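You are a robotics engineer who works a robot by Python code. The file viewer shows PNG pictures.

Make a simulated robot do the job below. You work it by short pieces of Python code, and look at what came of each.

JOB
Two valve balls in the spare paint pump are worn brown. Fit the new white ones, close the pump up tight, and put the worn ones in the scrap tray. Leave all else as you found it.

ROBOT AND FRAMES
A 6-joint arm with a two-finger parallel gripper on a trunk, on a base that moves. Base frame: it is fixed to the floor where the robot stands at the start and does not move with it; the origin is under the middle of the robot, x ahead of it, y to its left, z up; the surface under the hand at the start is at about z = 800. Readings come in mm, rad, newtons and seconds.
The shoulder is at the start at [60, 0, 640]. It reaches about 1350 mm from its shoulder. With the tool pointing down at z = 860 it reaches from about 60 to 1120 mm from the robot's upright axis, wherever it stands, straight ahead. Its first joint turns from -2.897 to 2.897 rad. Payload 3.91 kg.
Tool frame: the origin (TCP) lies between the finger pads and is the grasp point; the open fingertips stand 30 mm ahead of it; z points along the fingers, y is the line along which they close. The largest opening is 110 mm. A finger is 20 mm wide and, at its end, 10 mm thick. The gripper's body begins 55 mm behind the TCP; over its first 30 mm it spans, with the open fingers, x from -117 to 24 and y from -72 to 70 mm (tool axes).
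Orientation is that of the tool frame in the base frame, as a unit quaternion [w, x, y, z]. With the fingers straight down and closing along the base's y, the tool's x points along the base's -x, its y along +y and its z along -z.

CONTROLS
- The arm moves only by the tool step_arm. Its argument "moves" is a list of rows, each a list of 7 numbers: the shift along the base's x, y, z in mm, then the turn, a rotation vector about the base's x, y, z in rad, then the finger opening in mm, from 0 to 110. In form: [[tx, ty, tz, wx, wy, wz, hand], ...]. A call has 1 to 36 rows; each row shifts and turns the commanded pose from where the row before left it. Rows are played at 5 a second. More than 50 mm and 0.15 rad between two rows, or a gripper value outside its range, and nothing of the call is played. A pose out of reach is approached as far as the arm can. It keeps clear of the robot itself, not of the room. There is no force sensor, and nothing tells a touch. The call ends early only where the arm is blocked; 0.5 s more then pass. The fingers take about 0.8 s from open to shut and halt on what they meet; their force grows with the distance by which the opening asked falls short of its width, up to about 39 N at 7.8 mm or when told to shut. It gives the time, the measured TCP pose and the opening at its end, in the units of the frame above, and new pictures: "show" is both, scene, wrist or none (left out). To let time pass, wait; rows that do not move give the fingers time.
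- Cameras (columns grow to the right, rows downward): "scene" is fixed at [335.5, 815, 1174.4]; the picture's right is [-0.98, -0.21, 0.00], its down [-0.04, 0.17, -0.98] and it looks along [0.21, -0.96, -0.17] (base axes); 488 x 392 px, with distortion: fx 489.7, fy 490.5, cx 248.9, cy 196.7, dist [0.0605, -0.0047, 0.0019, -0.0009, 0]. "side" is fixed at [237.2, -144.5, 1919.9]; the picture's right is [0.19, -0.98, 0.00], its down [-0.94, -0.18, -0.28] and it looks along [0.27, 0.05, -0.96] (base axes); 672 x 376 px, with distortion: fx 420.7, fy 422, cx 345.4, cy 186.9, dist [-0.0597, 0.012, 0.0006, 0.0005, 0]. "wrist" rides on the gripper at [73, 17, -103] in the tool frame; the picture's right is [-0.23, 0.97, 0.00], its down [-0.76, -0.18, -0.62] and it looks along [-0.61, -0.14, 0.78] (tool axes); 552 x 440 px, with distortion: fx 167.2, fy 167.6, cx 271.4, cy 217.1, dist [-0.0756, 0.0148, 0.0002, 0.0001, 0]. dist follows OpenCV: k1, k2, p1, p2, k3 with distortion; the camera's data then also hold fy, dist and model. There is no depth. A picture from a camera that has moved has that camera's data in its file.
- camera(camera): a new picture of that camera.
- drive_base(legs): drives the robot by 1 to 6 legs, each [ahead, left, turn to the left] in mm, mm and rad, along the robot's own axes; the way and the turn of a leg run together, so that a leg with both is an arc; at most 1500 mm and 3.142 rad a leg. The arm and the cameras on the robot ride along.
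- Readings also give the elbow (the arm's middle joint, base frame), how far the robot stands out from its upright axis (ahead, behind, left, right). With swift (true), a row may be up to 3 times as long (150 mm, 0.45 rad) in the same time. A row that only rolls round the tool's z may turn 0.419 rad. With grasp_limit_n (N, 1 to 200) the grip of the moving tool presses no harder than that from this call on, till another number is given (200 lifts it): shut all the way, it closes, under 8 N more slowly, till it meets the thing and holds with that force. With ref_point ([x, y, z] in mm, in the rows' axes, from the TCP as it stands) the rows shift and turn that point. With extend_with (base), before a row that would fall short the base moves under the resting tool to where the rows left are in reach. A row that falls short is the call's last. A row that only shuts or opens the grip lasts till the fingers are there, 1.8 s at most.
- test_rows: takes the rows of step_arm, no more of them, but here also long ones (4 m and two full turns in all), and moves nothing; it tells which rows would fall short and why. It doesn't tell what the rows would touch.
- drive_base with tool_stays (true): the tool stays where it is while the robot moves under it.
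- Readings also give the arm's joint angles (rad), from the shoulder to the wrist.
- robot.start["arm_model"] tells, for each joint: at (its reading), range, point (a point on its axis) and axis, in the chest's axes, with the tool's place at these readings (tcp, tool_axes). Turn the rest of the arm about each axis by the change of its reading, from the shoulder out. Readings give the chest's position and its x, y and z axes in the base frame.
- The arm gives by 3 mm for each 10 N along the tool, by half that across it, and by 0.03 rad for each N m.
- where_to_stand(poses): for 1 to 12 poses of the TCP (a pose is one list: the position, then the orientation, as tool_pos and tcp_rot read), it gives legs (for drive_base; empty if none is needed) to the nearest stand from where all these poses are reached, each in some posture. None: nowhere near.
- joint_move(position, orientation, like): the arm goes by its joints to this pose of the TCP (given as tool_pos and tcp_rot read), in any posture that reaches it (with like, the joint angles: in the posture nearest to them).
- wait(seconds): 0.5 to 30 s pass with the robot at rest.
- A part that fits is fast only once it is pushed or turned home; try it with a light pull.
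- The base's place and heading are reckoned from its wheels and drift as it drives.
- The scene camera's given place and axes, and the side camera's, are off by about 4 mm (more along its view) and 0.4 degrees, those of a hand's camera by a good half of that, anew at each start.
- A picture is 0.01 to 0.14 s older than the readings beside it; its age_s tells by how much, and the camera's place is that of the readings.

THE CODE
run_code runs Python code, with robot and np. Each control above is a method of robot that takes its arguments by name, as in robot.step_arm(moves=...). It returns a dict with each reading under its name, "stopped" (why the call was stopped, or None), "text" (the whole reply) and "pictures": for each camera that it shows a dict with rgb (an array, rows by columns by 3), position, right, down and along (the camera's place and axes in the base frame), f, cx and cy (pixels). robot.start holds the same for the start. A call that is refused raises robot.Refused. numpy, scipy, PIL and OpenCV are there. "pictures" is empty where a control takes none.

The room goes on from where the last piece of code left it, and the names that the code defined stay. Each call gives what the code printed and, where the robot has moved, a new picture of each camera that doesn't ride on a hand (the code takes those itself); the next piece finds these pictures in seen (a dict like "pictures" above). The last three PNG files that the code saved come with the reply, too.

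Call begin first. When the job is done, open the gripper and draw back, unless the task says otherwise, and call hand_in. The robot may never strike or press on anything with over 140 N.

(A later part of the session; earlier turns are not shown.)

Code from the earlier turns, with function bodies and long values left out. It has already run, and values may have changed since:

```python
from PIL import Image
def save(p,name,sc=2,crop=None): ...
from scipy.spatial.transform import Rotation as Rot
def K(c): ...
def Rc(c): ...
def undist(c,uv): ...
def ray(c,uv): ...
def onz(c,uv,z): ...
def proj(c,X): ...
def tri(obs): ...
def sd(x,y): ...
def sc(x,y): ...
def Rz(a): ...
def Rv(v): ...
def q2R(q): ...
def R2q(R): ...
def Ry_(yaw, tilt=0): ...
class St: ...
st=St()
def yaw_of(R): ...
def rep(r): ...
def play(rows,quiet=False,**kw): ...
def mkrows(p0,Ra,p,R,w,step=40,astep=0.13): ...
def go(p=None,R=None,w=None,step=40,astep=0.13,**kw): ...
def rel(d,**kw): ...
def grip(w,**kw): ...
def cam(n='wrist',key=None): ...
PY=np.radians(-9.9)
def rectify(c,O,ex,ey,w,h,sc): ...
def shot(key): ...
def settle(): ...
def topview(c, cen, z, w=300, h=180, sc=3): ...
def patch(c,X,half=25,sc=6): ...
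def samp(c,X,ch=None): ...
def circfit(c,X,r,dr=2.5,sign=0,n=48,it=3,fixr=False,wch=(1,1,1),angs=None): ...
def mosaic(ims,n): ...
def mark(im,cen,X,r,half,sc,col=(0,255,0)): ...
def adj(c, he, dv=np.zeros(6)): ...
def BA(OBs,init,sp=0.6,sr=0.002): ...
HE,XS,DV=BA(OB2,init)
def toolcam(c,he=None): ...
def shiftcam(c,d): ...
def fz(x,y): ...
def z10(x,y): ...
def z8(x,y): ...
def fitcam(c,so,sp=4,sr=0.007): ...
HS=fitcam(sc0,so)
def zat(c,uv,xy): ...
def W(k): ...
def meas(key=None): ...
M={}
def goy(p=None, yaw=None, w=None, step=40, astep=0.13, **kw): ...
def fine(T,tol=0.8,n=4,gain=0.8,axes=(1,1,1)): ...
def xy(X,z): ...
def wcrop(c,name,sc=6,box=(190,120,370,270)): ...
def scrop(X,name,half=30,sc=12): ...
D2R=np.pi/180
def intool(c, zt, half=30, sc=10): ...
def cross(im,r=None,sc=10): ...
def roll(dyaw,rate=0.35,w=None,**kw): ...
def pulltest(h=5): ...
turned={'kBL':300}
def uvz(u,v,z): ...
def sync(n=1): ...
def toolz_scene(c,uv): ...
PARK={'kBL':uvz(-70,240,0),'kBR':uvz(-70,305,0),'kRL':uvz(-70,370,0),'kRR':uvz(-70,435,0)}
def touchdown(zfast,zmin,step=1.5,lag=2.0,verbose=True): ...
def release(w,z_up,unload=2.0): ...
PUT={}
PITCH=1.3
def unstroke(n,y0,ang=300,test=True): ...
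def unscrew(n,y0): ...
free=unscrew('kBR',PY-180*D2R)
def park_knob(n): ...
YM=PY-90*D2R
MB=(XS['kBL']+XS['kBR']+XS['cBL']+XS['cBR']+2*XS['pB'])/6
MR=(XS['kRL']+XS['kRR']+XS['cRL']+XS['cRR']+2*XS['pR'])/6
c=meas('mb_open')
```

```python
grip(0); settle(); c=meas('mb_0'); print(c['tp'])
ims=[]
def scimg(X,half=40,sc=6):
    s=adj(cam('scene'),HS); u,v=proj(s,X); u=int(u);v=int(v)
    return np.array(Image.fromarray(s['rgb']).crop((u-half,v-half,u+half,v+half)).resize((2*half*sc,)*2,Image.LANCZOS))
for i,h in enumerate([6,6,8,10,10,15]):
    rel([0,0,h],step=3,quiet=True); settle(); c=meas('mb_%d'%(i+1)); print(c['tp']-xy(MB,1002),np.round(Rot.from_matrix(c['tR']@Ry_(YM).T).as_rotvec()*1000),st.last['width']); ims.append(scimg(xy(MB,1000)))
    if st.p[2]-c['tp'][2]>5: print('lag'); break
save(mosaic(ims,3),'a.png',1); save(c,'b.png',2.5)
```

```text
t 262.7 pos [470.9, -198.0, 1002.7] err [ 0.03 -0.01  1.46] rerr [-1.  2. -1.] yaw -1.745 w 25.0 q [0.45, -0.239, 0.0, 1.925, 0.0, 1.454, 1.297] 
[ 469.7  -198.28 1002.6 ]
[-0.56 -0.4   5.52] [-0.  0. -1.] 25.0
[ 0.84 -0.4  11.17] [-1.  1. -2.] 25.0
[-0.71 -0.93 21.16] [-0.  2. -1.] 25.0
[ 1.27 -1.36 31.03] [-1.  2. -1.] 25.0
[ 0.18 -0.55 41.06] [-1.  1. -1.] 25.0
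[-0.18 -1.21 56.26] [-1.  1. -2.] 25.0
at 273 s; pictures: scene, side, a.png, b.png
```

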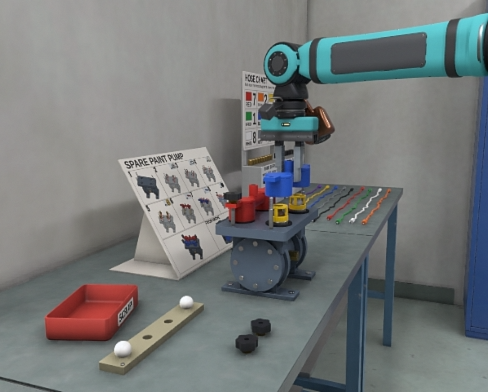

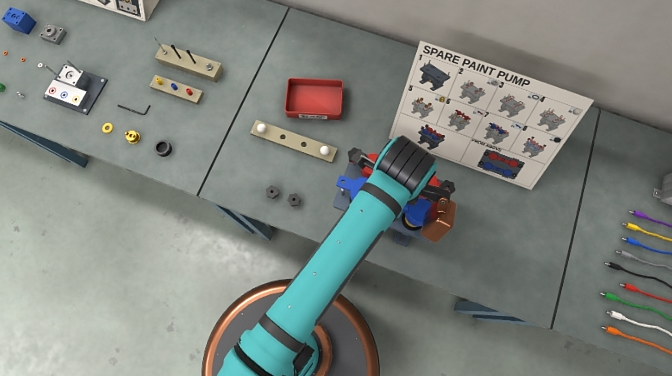

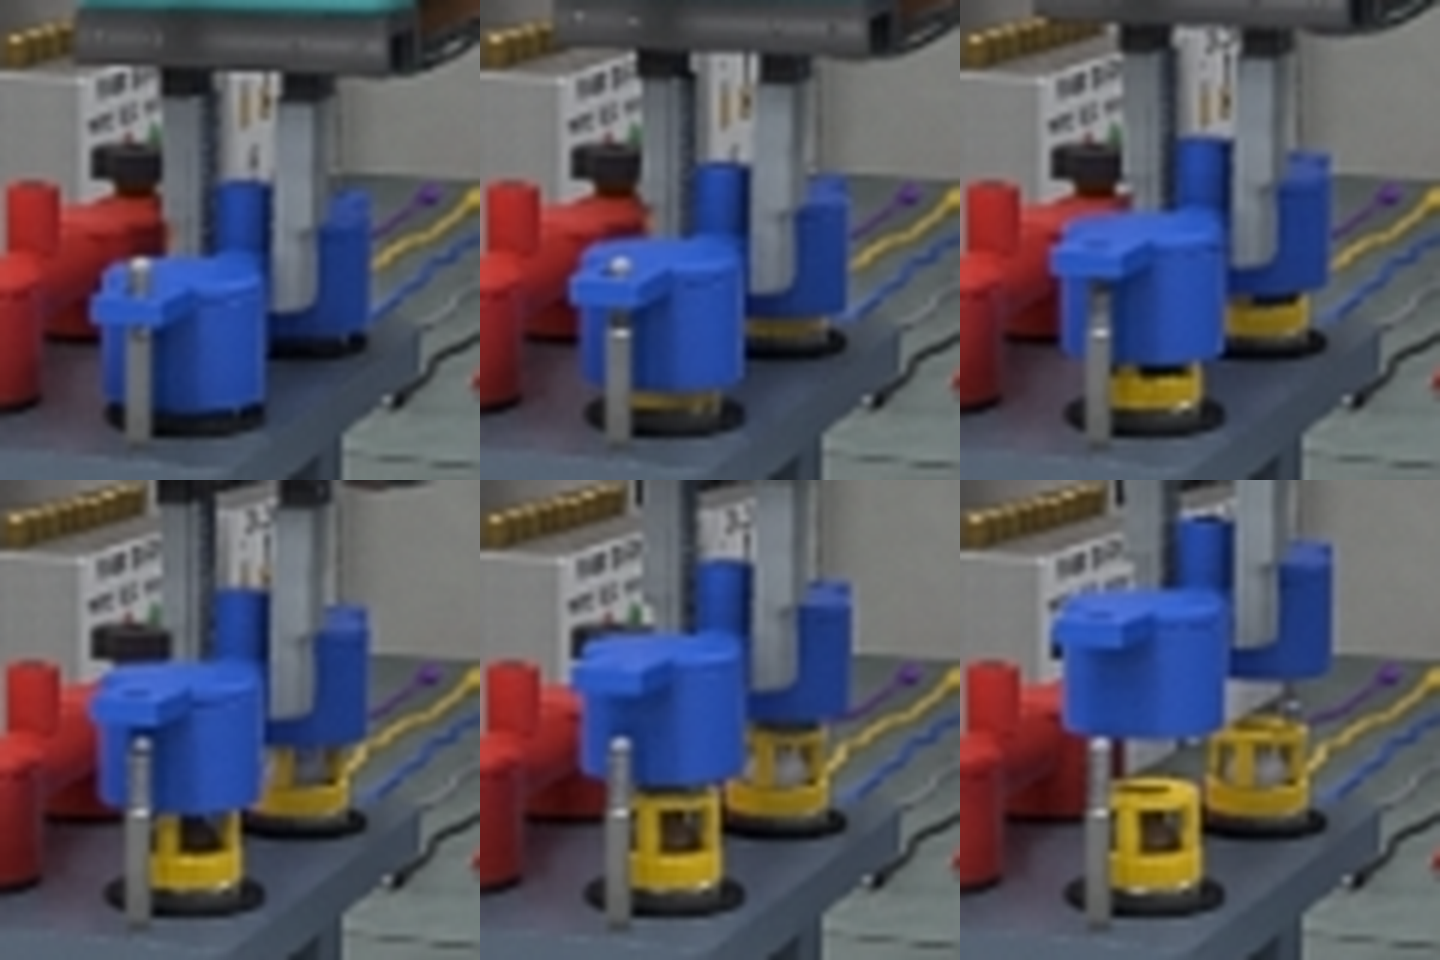

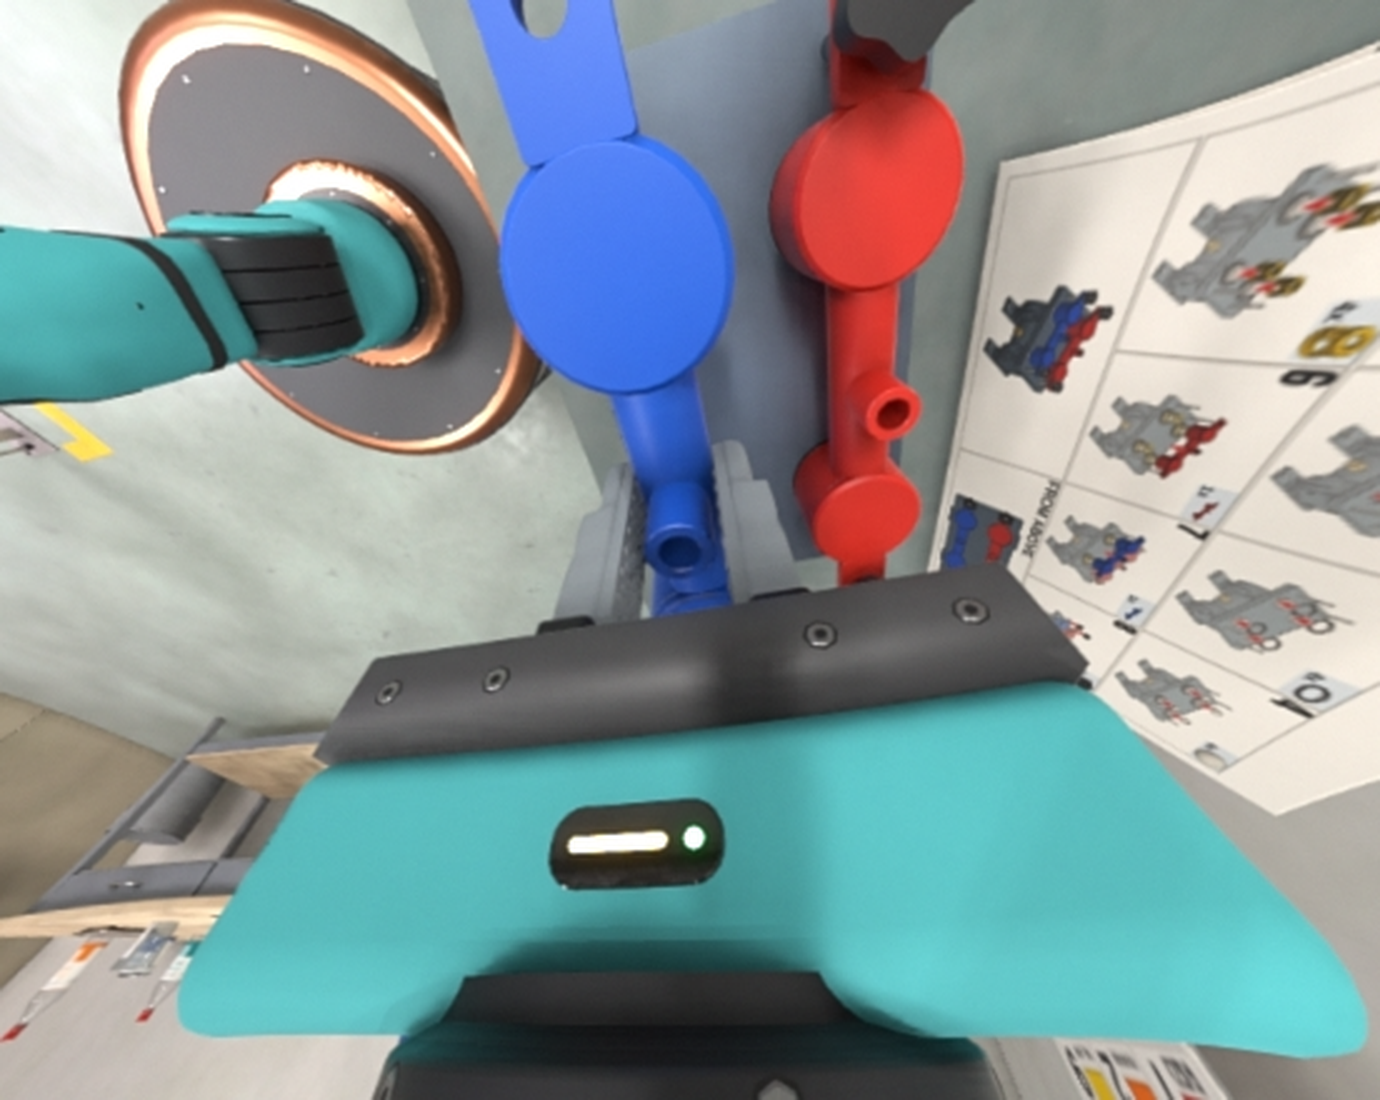

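```python
PARK['mB']=uvz(-65,-340,0); PARK['mR']=uvz(25,-340,0)
goy(xy(st.p,1100),step=15,quiet=True)
goy(xy(PARK['mB'],1100),step=25,quiet=True); settle(); c=meas(); save(c,'a.png',2)
goy(xy(PARK['mB'],900),step=25); c=meas(); save(c,'b.png',2)
```

```text
t 280.6 pos [387.6, -525.0, 899.3] err [-1.41  2.26 -0.7 ] rerr [-0.  0. -1.] yaw -1.745 w 25.0 q [1.014, 0.059, 0.0, 1.822, 0.0, 1.258, 0.733]
at 281 s; pictures: scene, side, a.png, b.png
```

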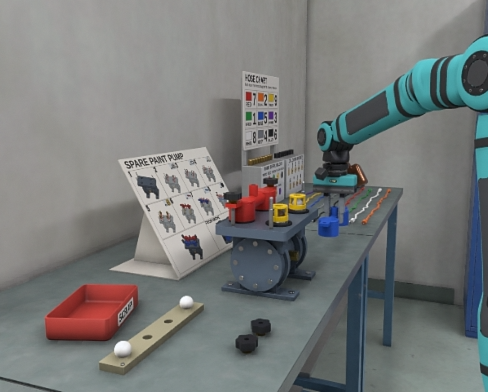

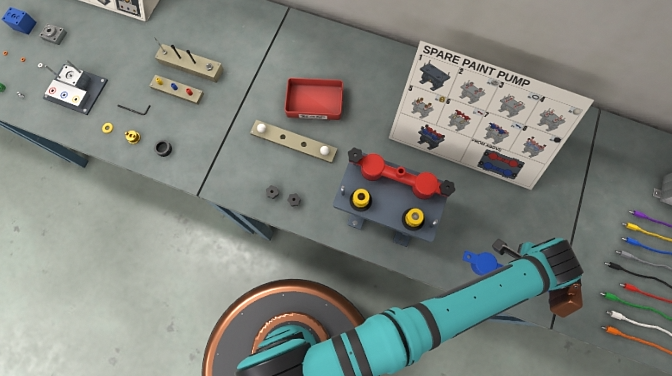

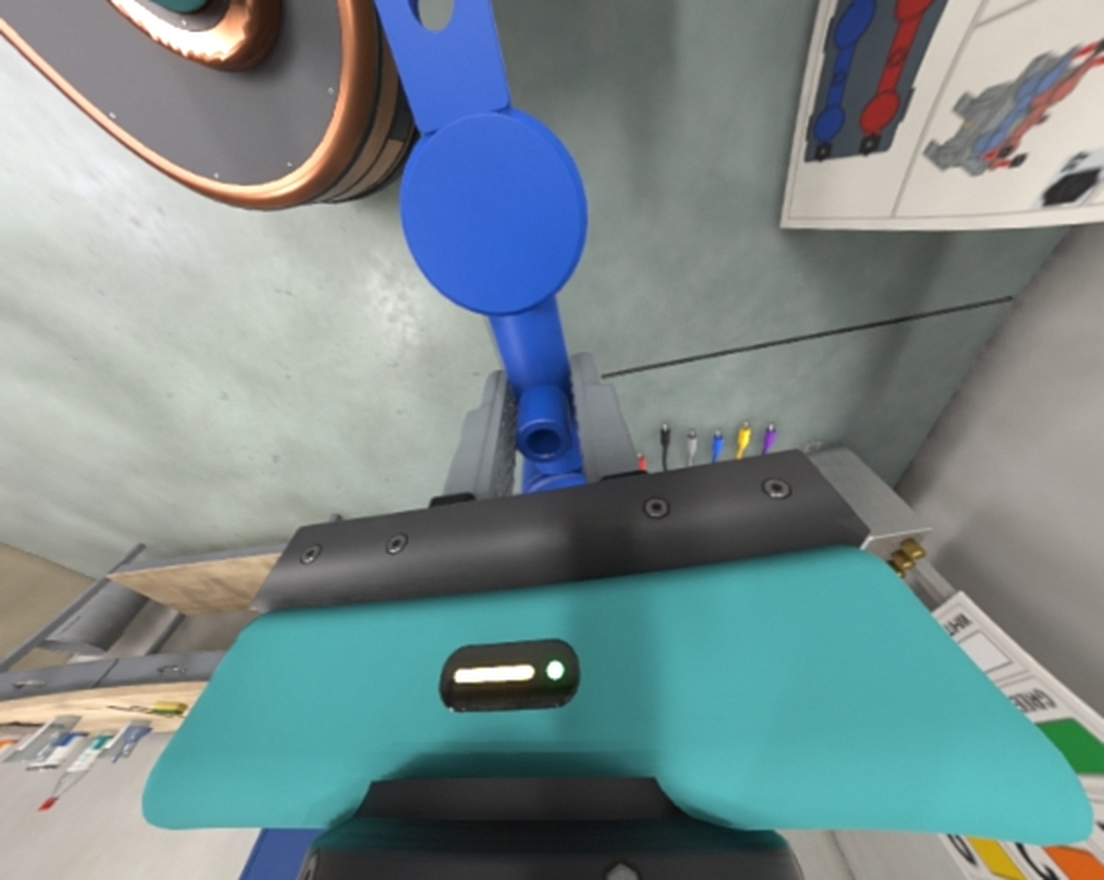

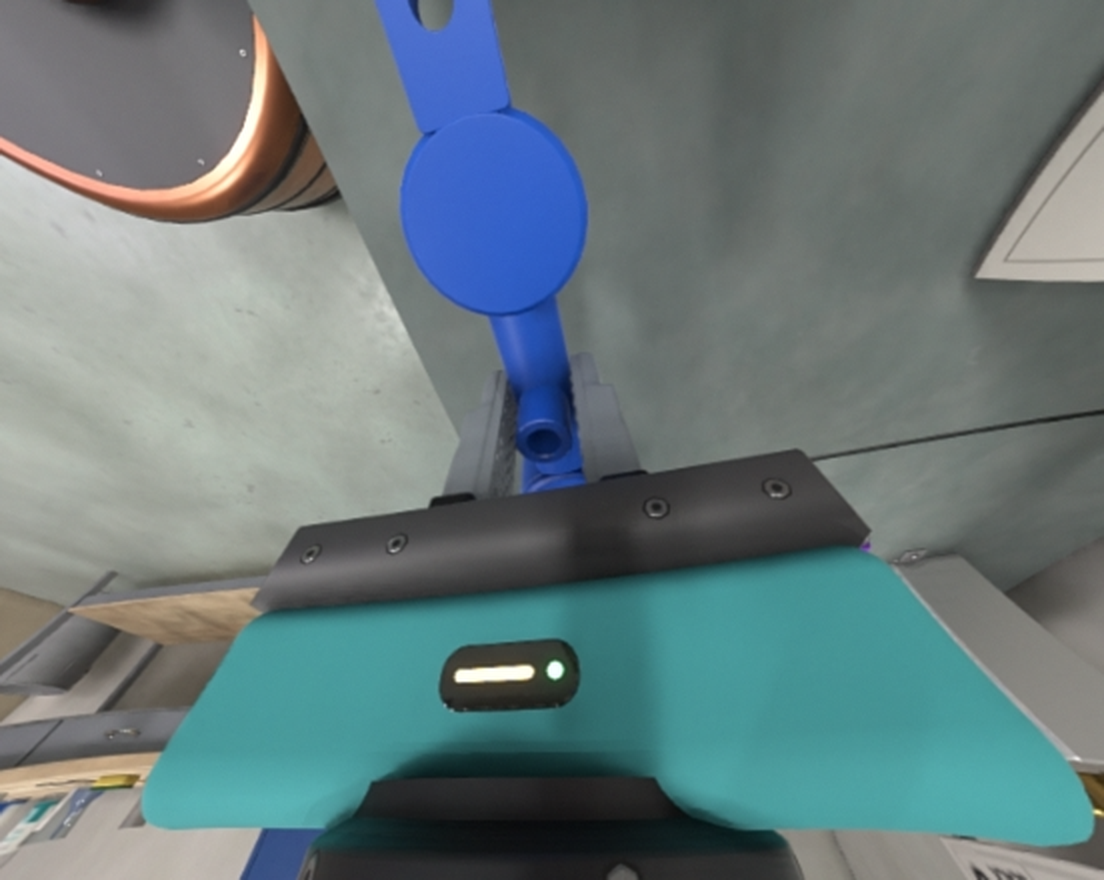

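```python
sync(); c=touchdown(857,842,lag=2.2)
PUT['mB']=release(50,930); c=meas('park_mB'); save(c,'a.png',2); print(PUT['mB']['tp'])
goy(xy(st.p,1090),quiet=True)
goy(uvz(10,-60,1075),PY,60); settle(); c=meas('ob1')
goy(uvz(10,60,1075),PY,60); settle(); c=meas('ob2')
save(np.hstack([patch(M['ob2'],xy(XS['cBL'],990),50,7),patch(M['ob1'],xy(XS['cBR'],990),50,7)]),'b.png',1)
scrop(xy(MB,980),'c.png',30,14);
```

```text
touch [(855.5, 857.1), (854.0, 855.4), (852.5, 852.9), (851.0, 851.8), (849.5, 850.8), (848.0, 848.9), (846.5, 848.7), (845.0, 848.0)]
[ 389.16 -527.21  847.93]
t 298.4 pos [513.6, -265.6, 1076.8] err [ 2.56 -1.27  1.8 ] rerr [-0. -2.  3.] yaw -0.170 w 59.9 q [0.532, -0.12, 0.0, 1.684, 0.003, 1.573, -0.361] 
t 300.1 pos [532.5, -146.9, 1079.0] err [ 0.83 -0.79  4.  ] rerr [ 4. -4. -1.] yaw -0.174 w 59.9 q [0.304, -0.171, 0.0, 1.728, 0.002, 1.578, -0.129]
at 301 s; pictures: scene, side, a.png, b.png, c.png
```

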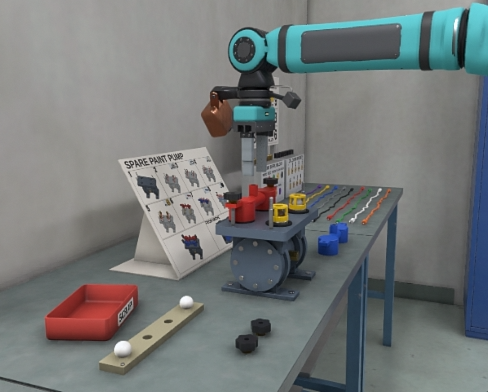

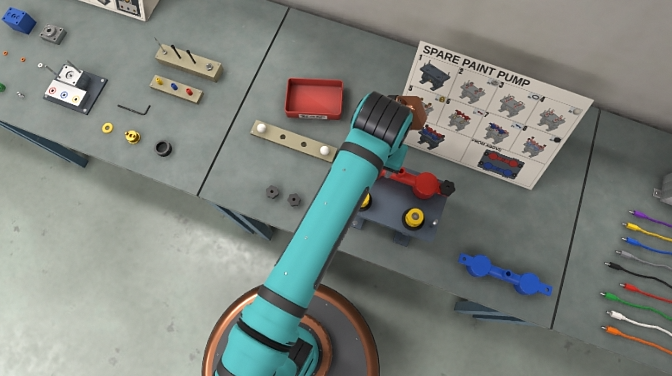

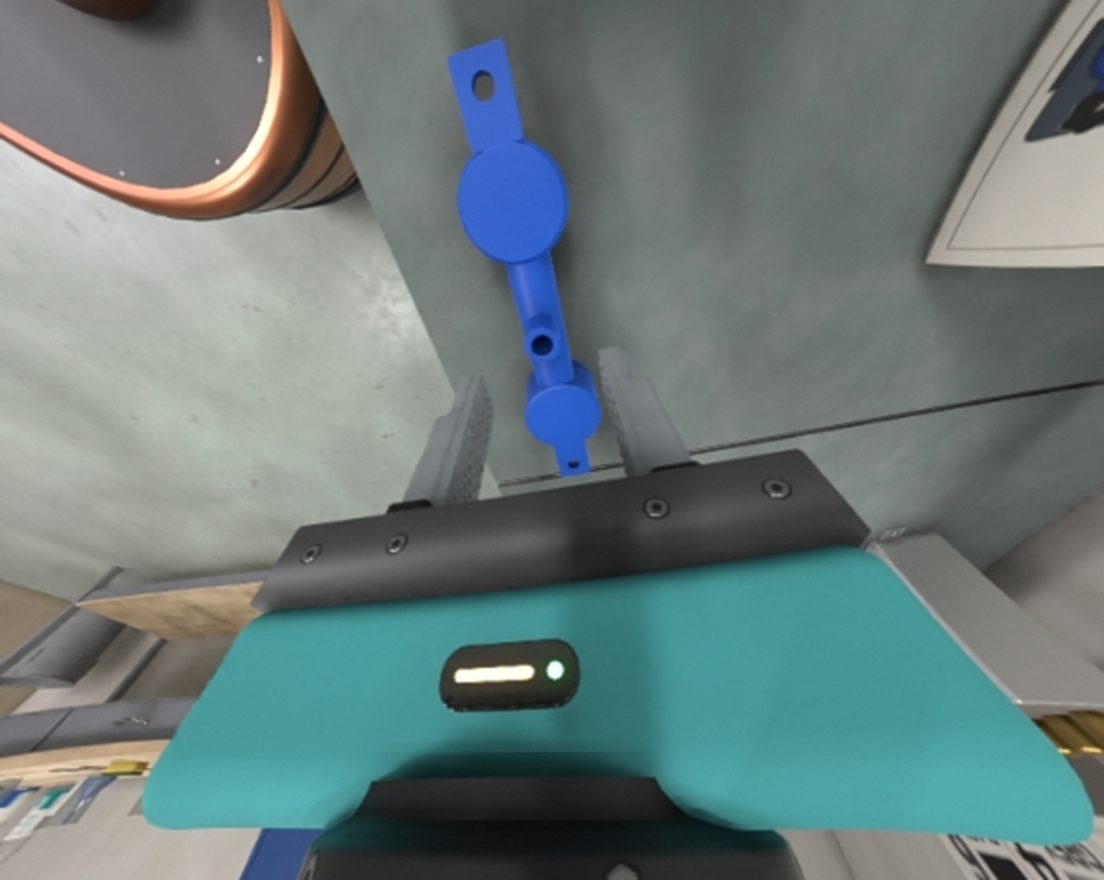

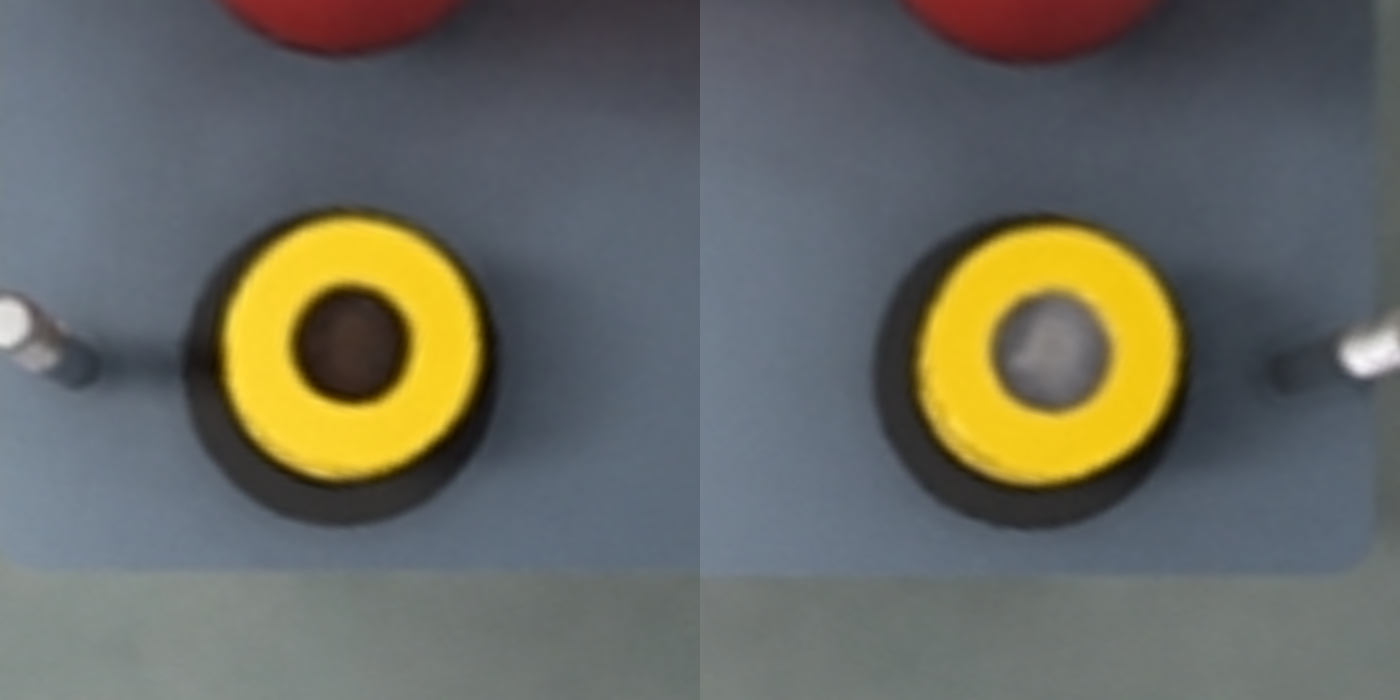

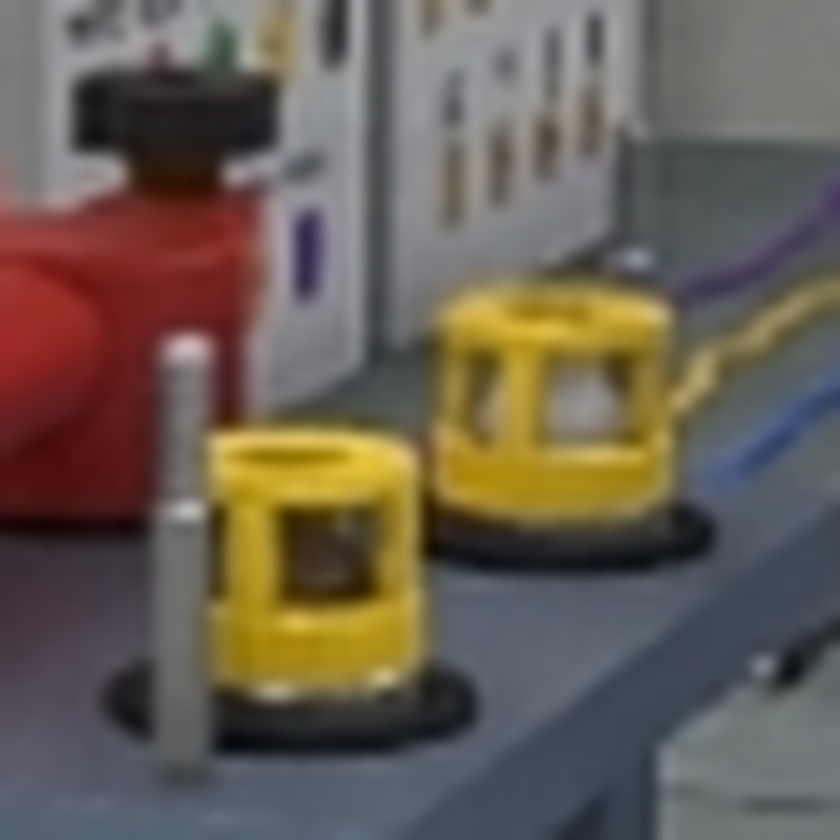

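```python
def to_knob(n,y0):
    goy(xy(XS[n],1080),y0,50,quiet=True); c=fine(xy(XS[n],1080),tol=1.2,n=2); sync()
    goy(xy(XS[n],1033),step=15,quiet=True); c=fine(xy(XS[n],1031.5)); return c
c=to_knob('kRL',PY-150*D2R); save(cross(intool(c,14.3),18),'c.png',1)
free=unscrew('kRL',PY-150*D2R); print(free); scrop(XS['kRL'],'b.png');
```

```text
fine 1 err [-0.92 -0.39  1.13] cmd-T [-1.68  0.62  0.38] rot [-4.  6. -3.]
fine 1 err [0.27 0.75 0.01] cmd-T [0.02 1.78 0.64] rot [-3.  6. -2.]
fine 0 err [0.18 0.82 0.1 ] cmd-T [0.02 1.78 0.64] rot [-3.  6. -2.]
kRL 300 zs 1031.6 [ 568.73 -103.86 1032.08] w 34.6
fine 1 err [0.26 0.01 0.18] cmd-T [-0.84  0.11  0.72] rot [-3.  2. -2.]
kRL 600 zs 1032.8 [ 568.18 -103.38 1033.81] w 34.8
fine 2 err [-0.53 -0.1   0.6 ] cmd-T [-2.55 -0.13  0.61] rot [-4.  4.  5.]
kRL 900 zs 1034.3 [ 568.08 -102.66 1035.84] w 34.8
fine 0 err [-0.64 -0.64  0.19] cmd-T [-2.55 -0.13  0.61] rot [-7. -0.  4.]
kRL 1200 zs 1034.9 [ 568.06 -102.36 1035.88] w 34.9
fine 3 err [ 1.67 -1.06 -0.79] cmd-T [-1.43 -0.25  0.59] rot [-7. -1. -1.]
kRL 1500 zs 1035.0 z 1038.3 cmd 1037.5 pull 3.1 w 34.7 t 369.4
True
at 369 s; pictures: scene, side, c.png, a.png, b.png
```

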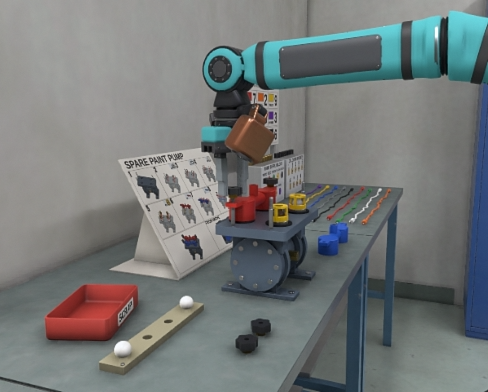

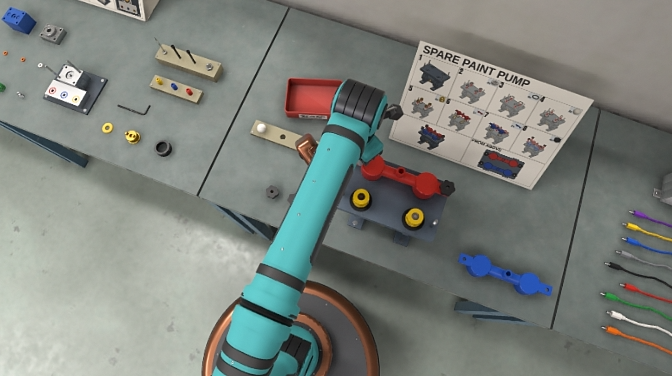

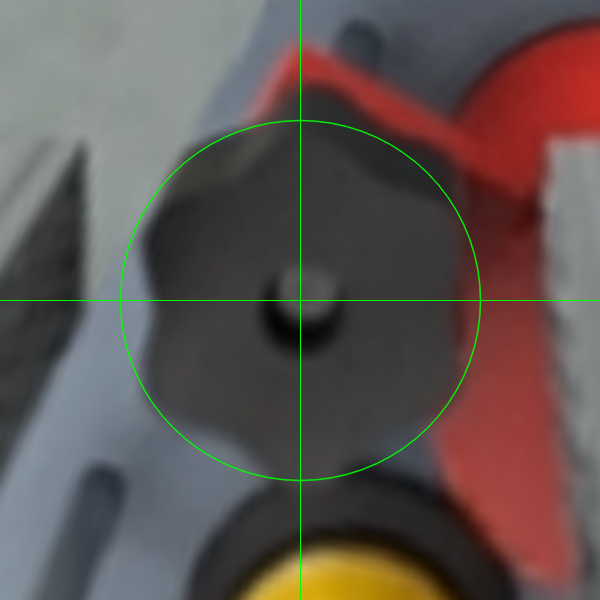

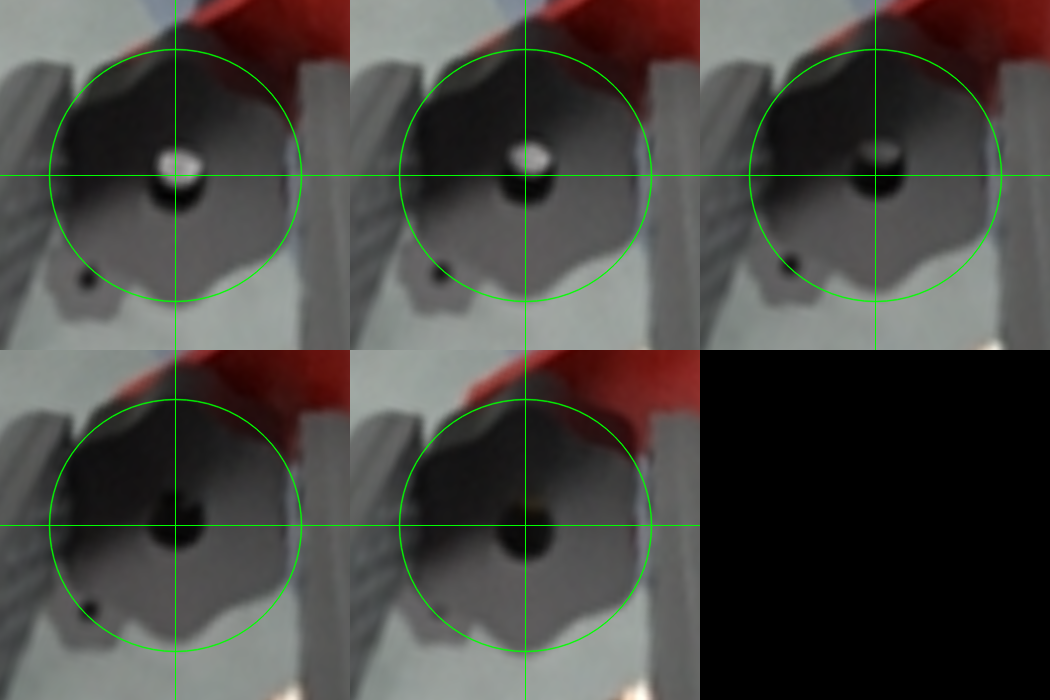

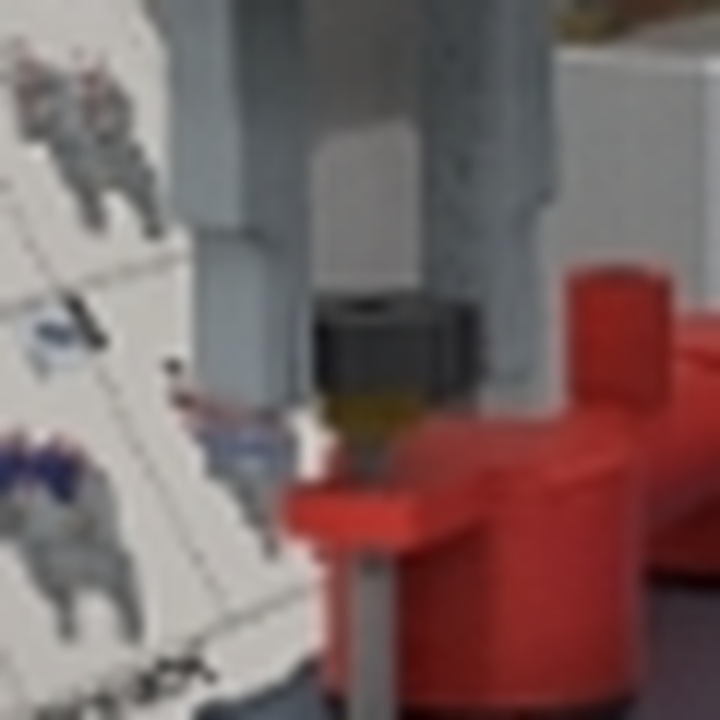

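```python
c=park_knob('kRL'); goy(xy(st.p,1085),quiet=True)
c=to_knob('kRR',PY-180*D2R); save(cross(intool(c,14.3),18),'c.png',1)
free=unscrew('kRR',PY-180*D2R); print(free); scrop(XS['kRR'],'b.png');
```

```text
(array([ 1.6 ,  0.24, -0.87]), array([0.  , 0.01, 0.  ]))
fine 1 err [ 0.7  -1.27  0.08] cmd-T [-0.96  0.54 -1.71] rot [ 3. -1.  6.]
touch [(841.5, 842.2), (840.0, 840.5), (838.5, 838.6), (837.0, 836.9), (835.5, 835.7), (834.0, 834.9), (832.5, 834.9), (831.0, 834.9)]
[504.79 173.78 834.94]
fine 1 err [0.   0.03 0.52] cmd-T [2.4  1.66 0.87] rot [-5.  1. -5.]
fine 4 err [-1.21 -0.13 -0.42] cmd-T [ 0.05 -2.04 -0.82] rot [-5.  2.  0.]
fine 2 err [ 0.26 -0.11 -0.58] cmd-T [ 0.95 -2.57 -0.51] rot [-2.  3.  4.]
kRR 300 zs 1030.9 [ 531.43 -320.3  1031.65] w 34.8
fine 2 err [-0.83 -0.23 -0.3 ] cmd-T [ 0.28 -1.74 -0.48] rot [-3.  2. -1.]
kRR 600 zs 1032.3 [ 530.64 -318.95 1032.83] w 34.8
fine 1 err [ 0.36  0.89 -0.89] cmd-T [ 0.76 -1.83  0.56] rot [-2.  3.  0.]
kRR 900 zs 1032.8 [ 531.25 -320.59 1033.43] w 35.1
fine 0 err [ 0.86 -0.66  0.43] cmd-T [ 0.76 -1.83  0.56] rot [-3.  3.  1.]
kRR 1200 zs 1035.2 [ 530.52 -319.65 1036.64] w 34.8
fine 1 err [ 0.19  0.14 -0.07] cmd-T [-0.28 -2.47  0.49] rot [-4.  5.  7.]
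kRR 1500 zs 1035.8 z 1037.7 cmd 1037.4 pull 4.1 w 34.7 t 465.8
True
at 466 s; pictures: scene, side, c.png, a.png, b.png
```

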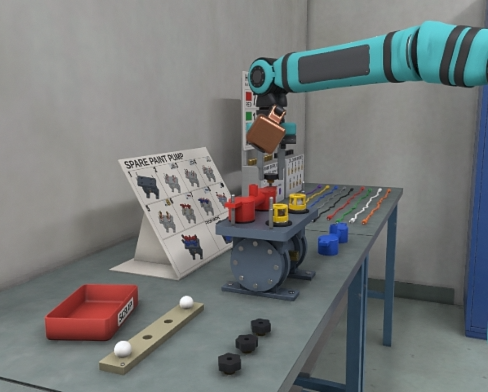

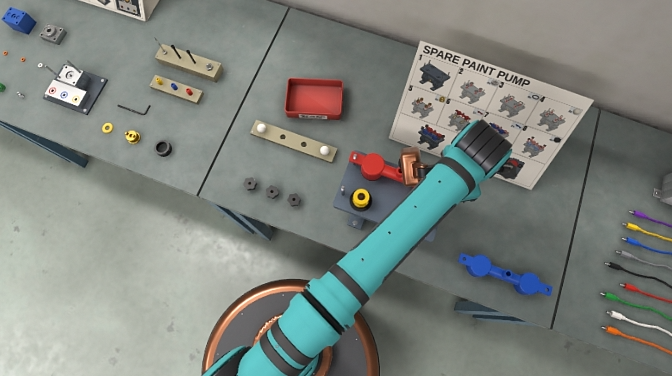

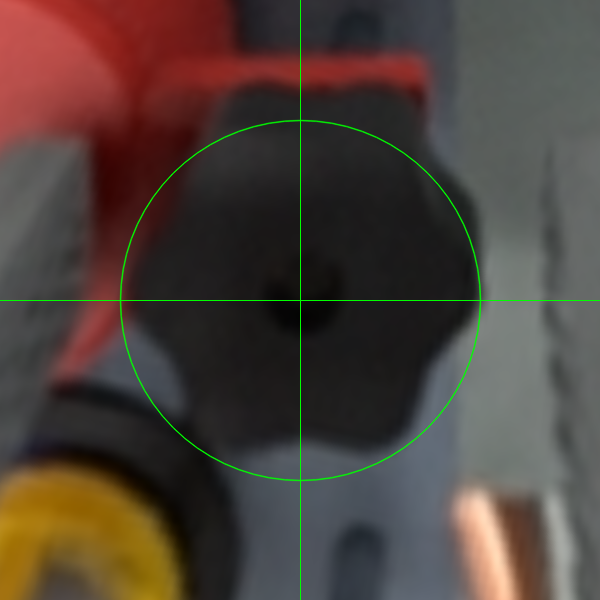

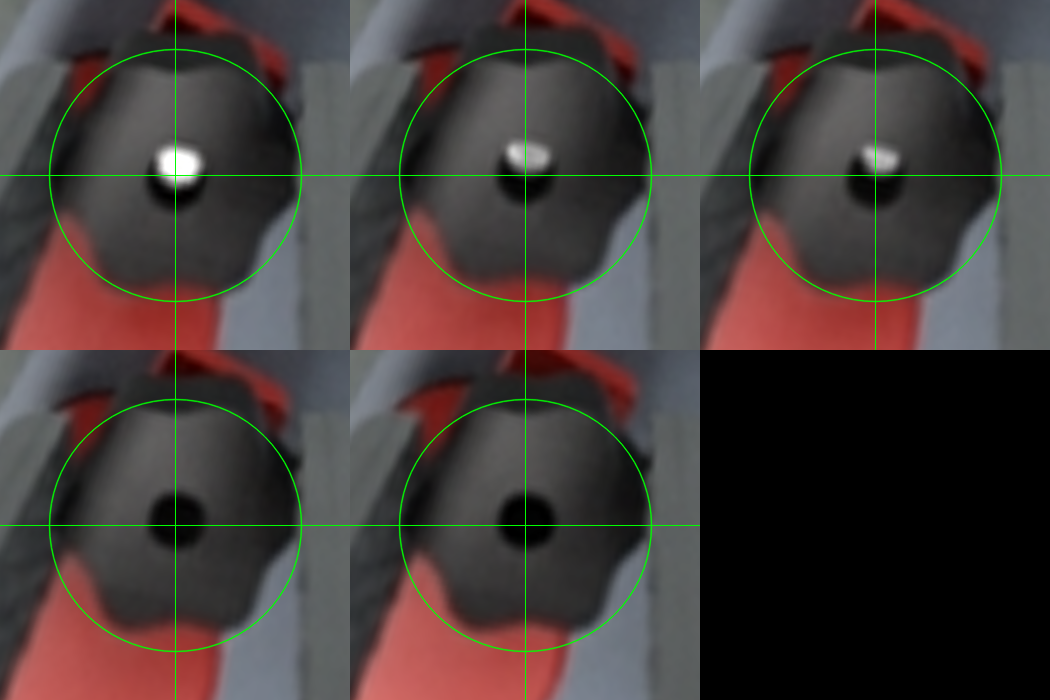

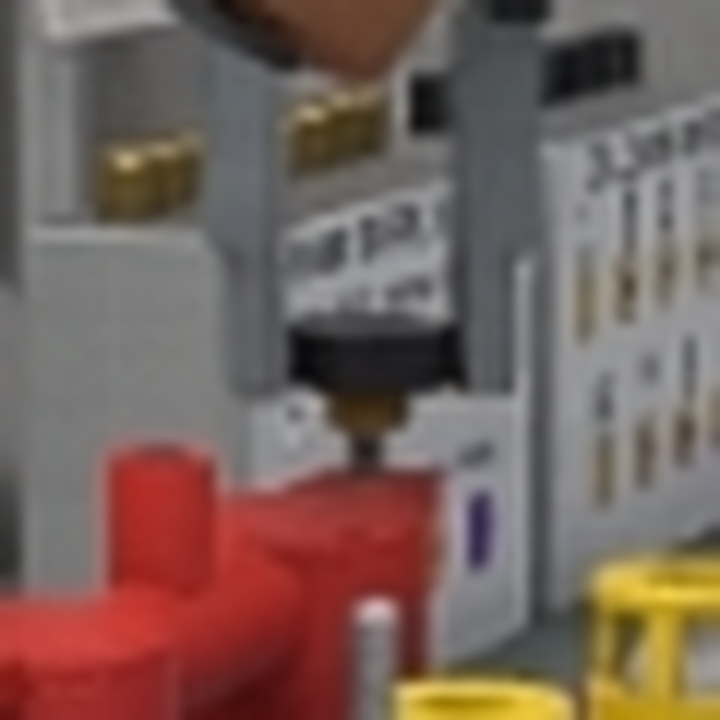

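```python
c=park_knob('kRR'); goy(xy(st.p,1085),quiet=True)
goy(xy(MR,1085),YM,50,quiet=True); goy(xy(MR,1065),quiet=True); c=fine(xy(MR,1065),tol=1); sync(); c=meas('mr_above')
goy(xy(MR,1003),step=15); c=fine(xy(MR,1002)); c=meas('mr_open'); save(c,'a.png',2); scrop(xy(MR,990),'b.png',40,10);
```

```text
(array([-0.41,  1.6 , -2.09]), array([0.01, 0.  , 0.  ]))
fine 1 err [-0.53 -0.01  0.69] cmd-T [-2.37 -1.45 -0.92] rot [-3. -4.  2.]
touch [(841.5, 840.5), (840.0, 838.7), (838.5, 839.6), (837.0, 836.6), (835.5, 836.3), (834.0, 836.3), (832.5, 836.5)]
[515.14 235.98 836.51]
fine 1 err [ 0.18 -0.9   0.35] cmd-T [ 2.37  2.   -0.05] rot [-4. -1.  2.]
t 495.7 pos [551.0, -209.9, 1005.6] err [1.63 1.71 2.6 ] rerr [-3. -3.  1.] yaw -1.742 w 49.7 q [0.405, -0.11, 0.0, 1.805, -0.002, 1.442, 1.337] 
fine 1 err [-0.69  0.05 -0.62] cmd-T [-0.69 -1.78 -2.13] rot [-3. -2.  2.]
at 496 s; pictures: scene, side, a.png, b.png
```

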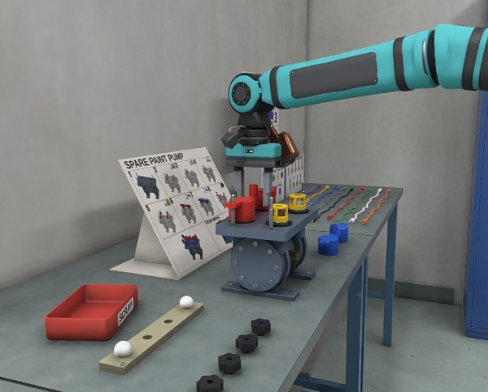

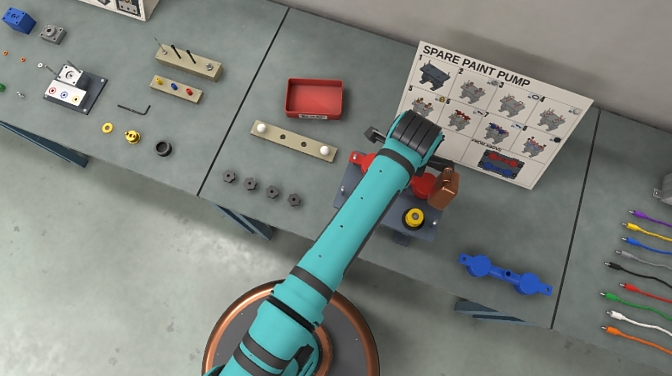

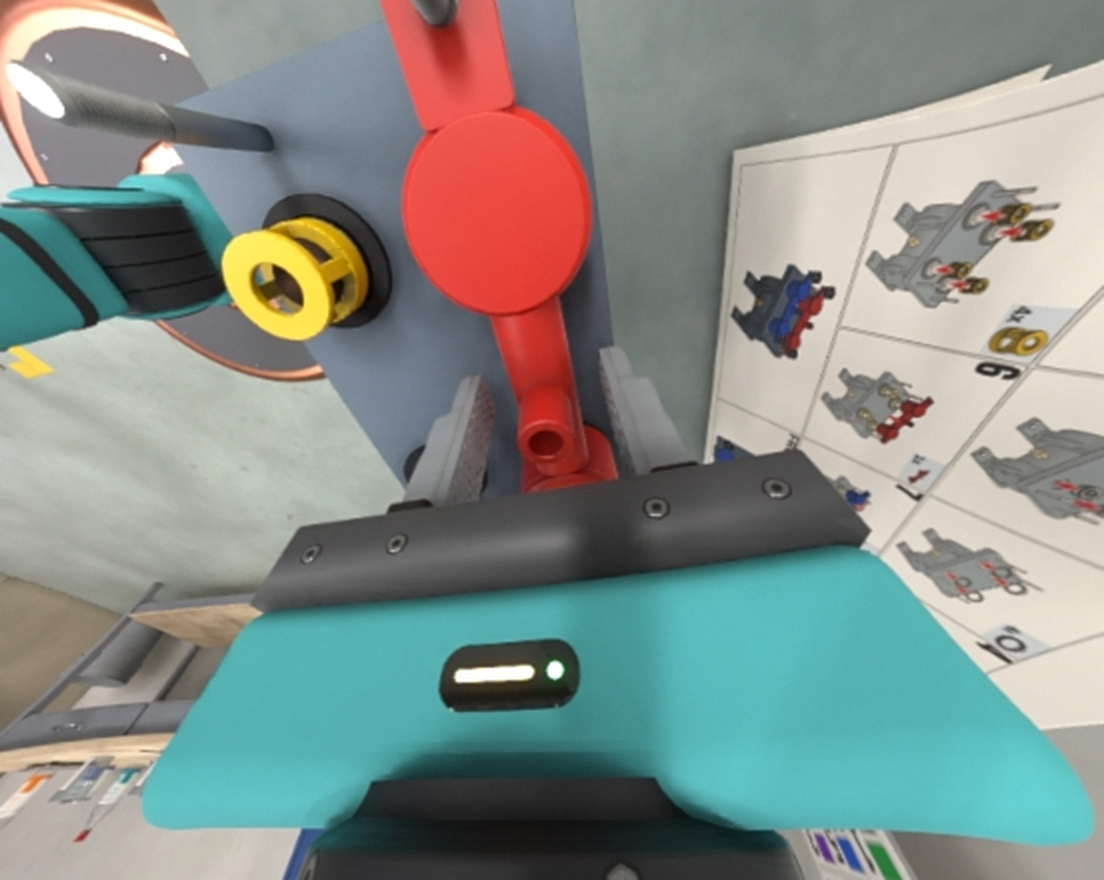

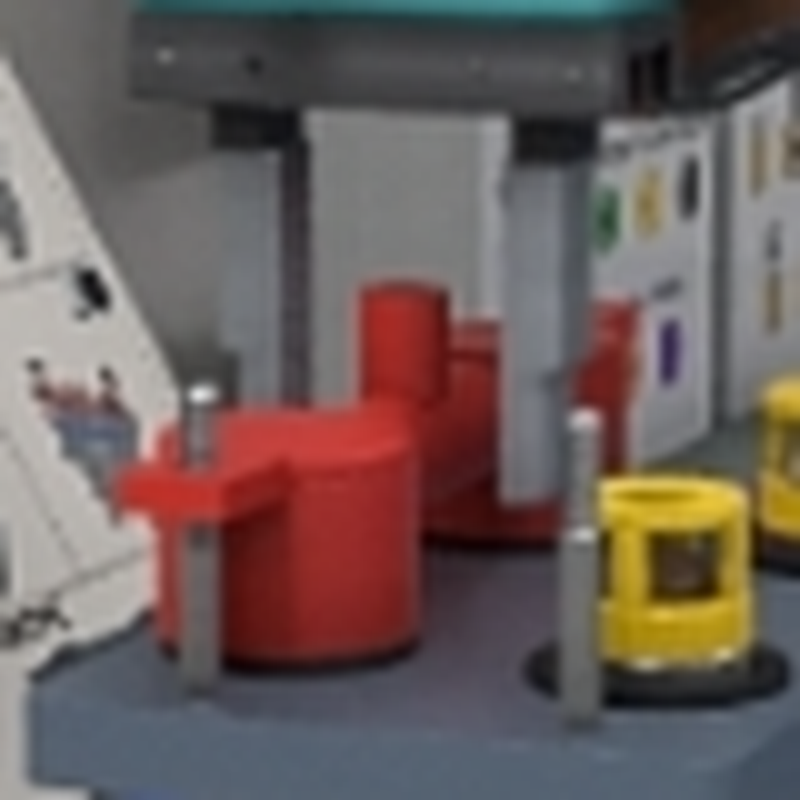

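```python
grip(0); settle(); c=meas('mr_0'); print(c['tp'])
ims=[]
for i,h in enumerate([6,6,8,10,10,15]):
    rel([0,0,h],step=3,quiet=True); settle(); c=meas('mr_%d'%(i+1)); print(c['tp']-xy(MR,1002),np.round(Rot.from_matrix(c['tR']@Ry_(YM).T).as_rotvec()*1000),st.last['width']); ims.append(scimg(xy(MR,1000)))
    if st.p[2]-c['tp'][2]>5: print('lag'); break
save(mosaic(ims,3),'a.png',1); save(c,'b.png',2)
```

```text
t 497.0 pos [549.3, -211.1, 1001.8] err [0.62 2.29 1.93] rerr [-3. -3.  4.] yaw -1.739 w 24.9 q [0.408, -0.11, 0.0, 1.812, -0.002, 1.435, 1.333] 
[ 548.65 -211.57 1001.17]
[-0.5   0.63  4.96] [-3.  0.  3.] 24.9
[ 0.11  0.51 10.75] [-3.  1.  2.] 24.9
[-0.2  -0.33 19.57] [-2.  1.  2.] 24.9
[ 0.18  0.52 28.77] [-3.  2.  2.] 24.9
[-0.22  0.16 39.33] [-3. -0.  2.] 24.9
[ 0.86  1.26 54.2 ] [-4.  0.  2.] 24.9
at 507 s; pictures: scene, side, a.png, b.png
```

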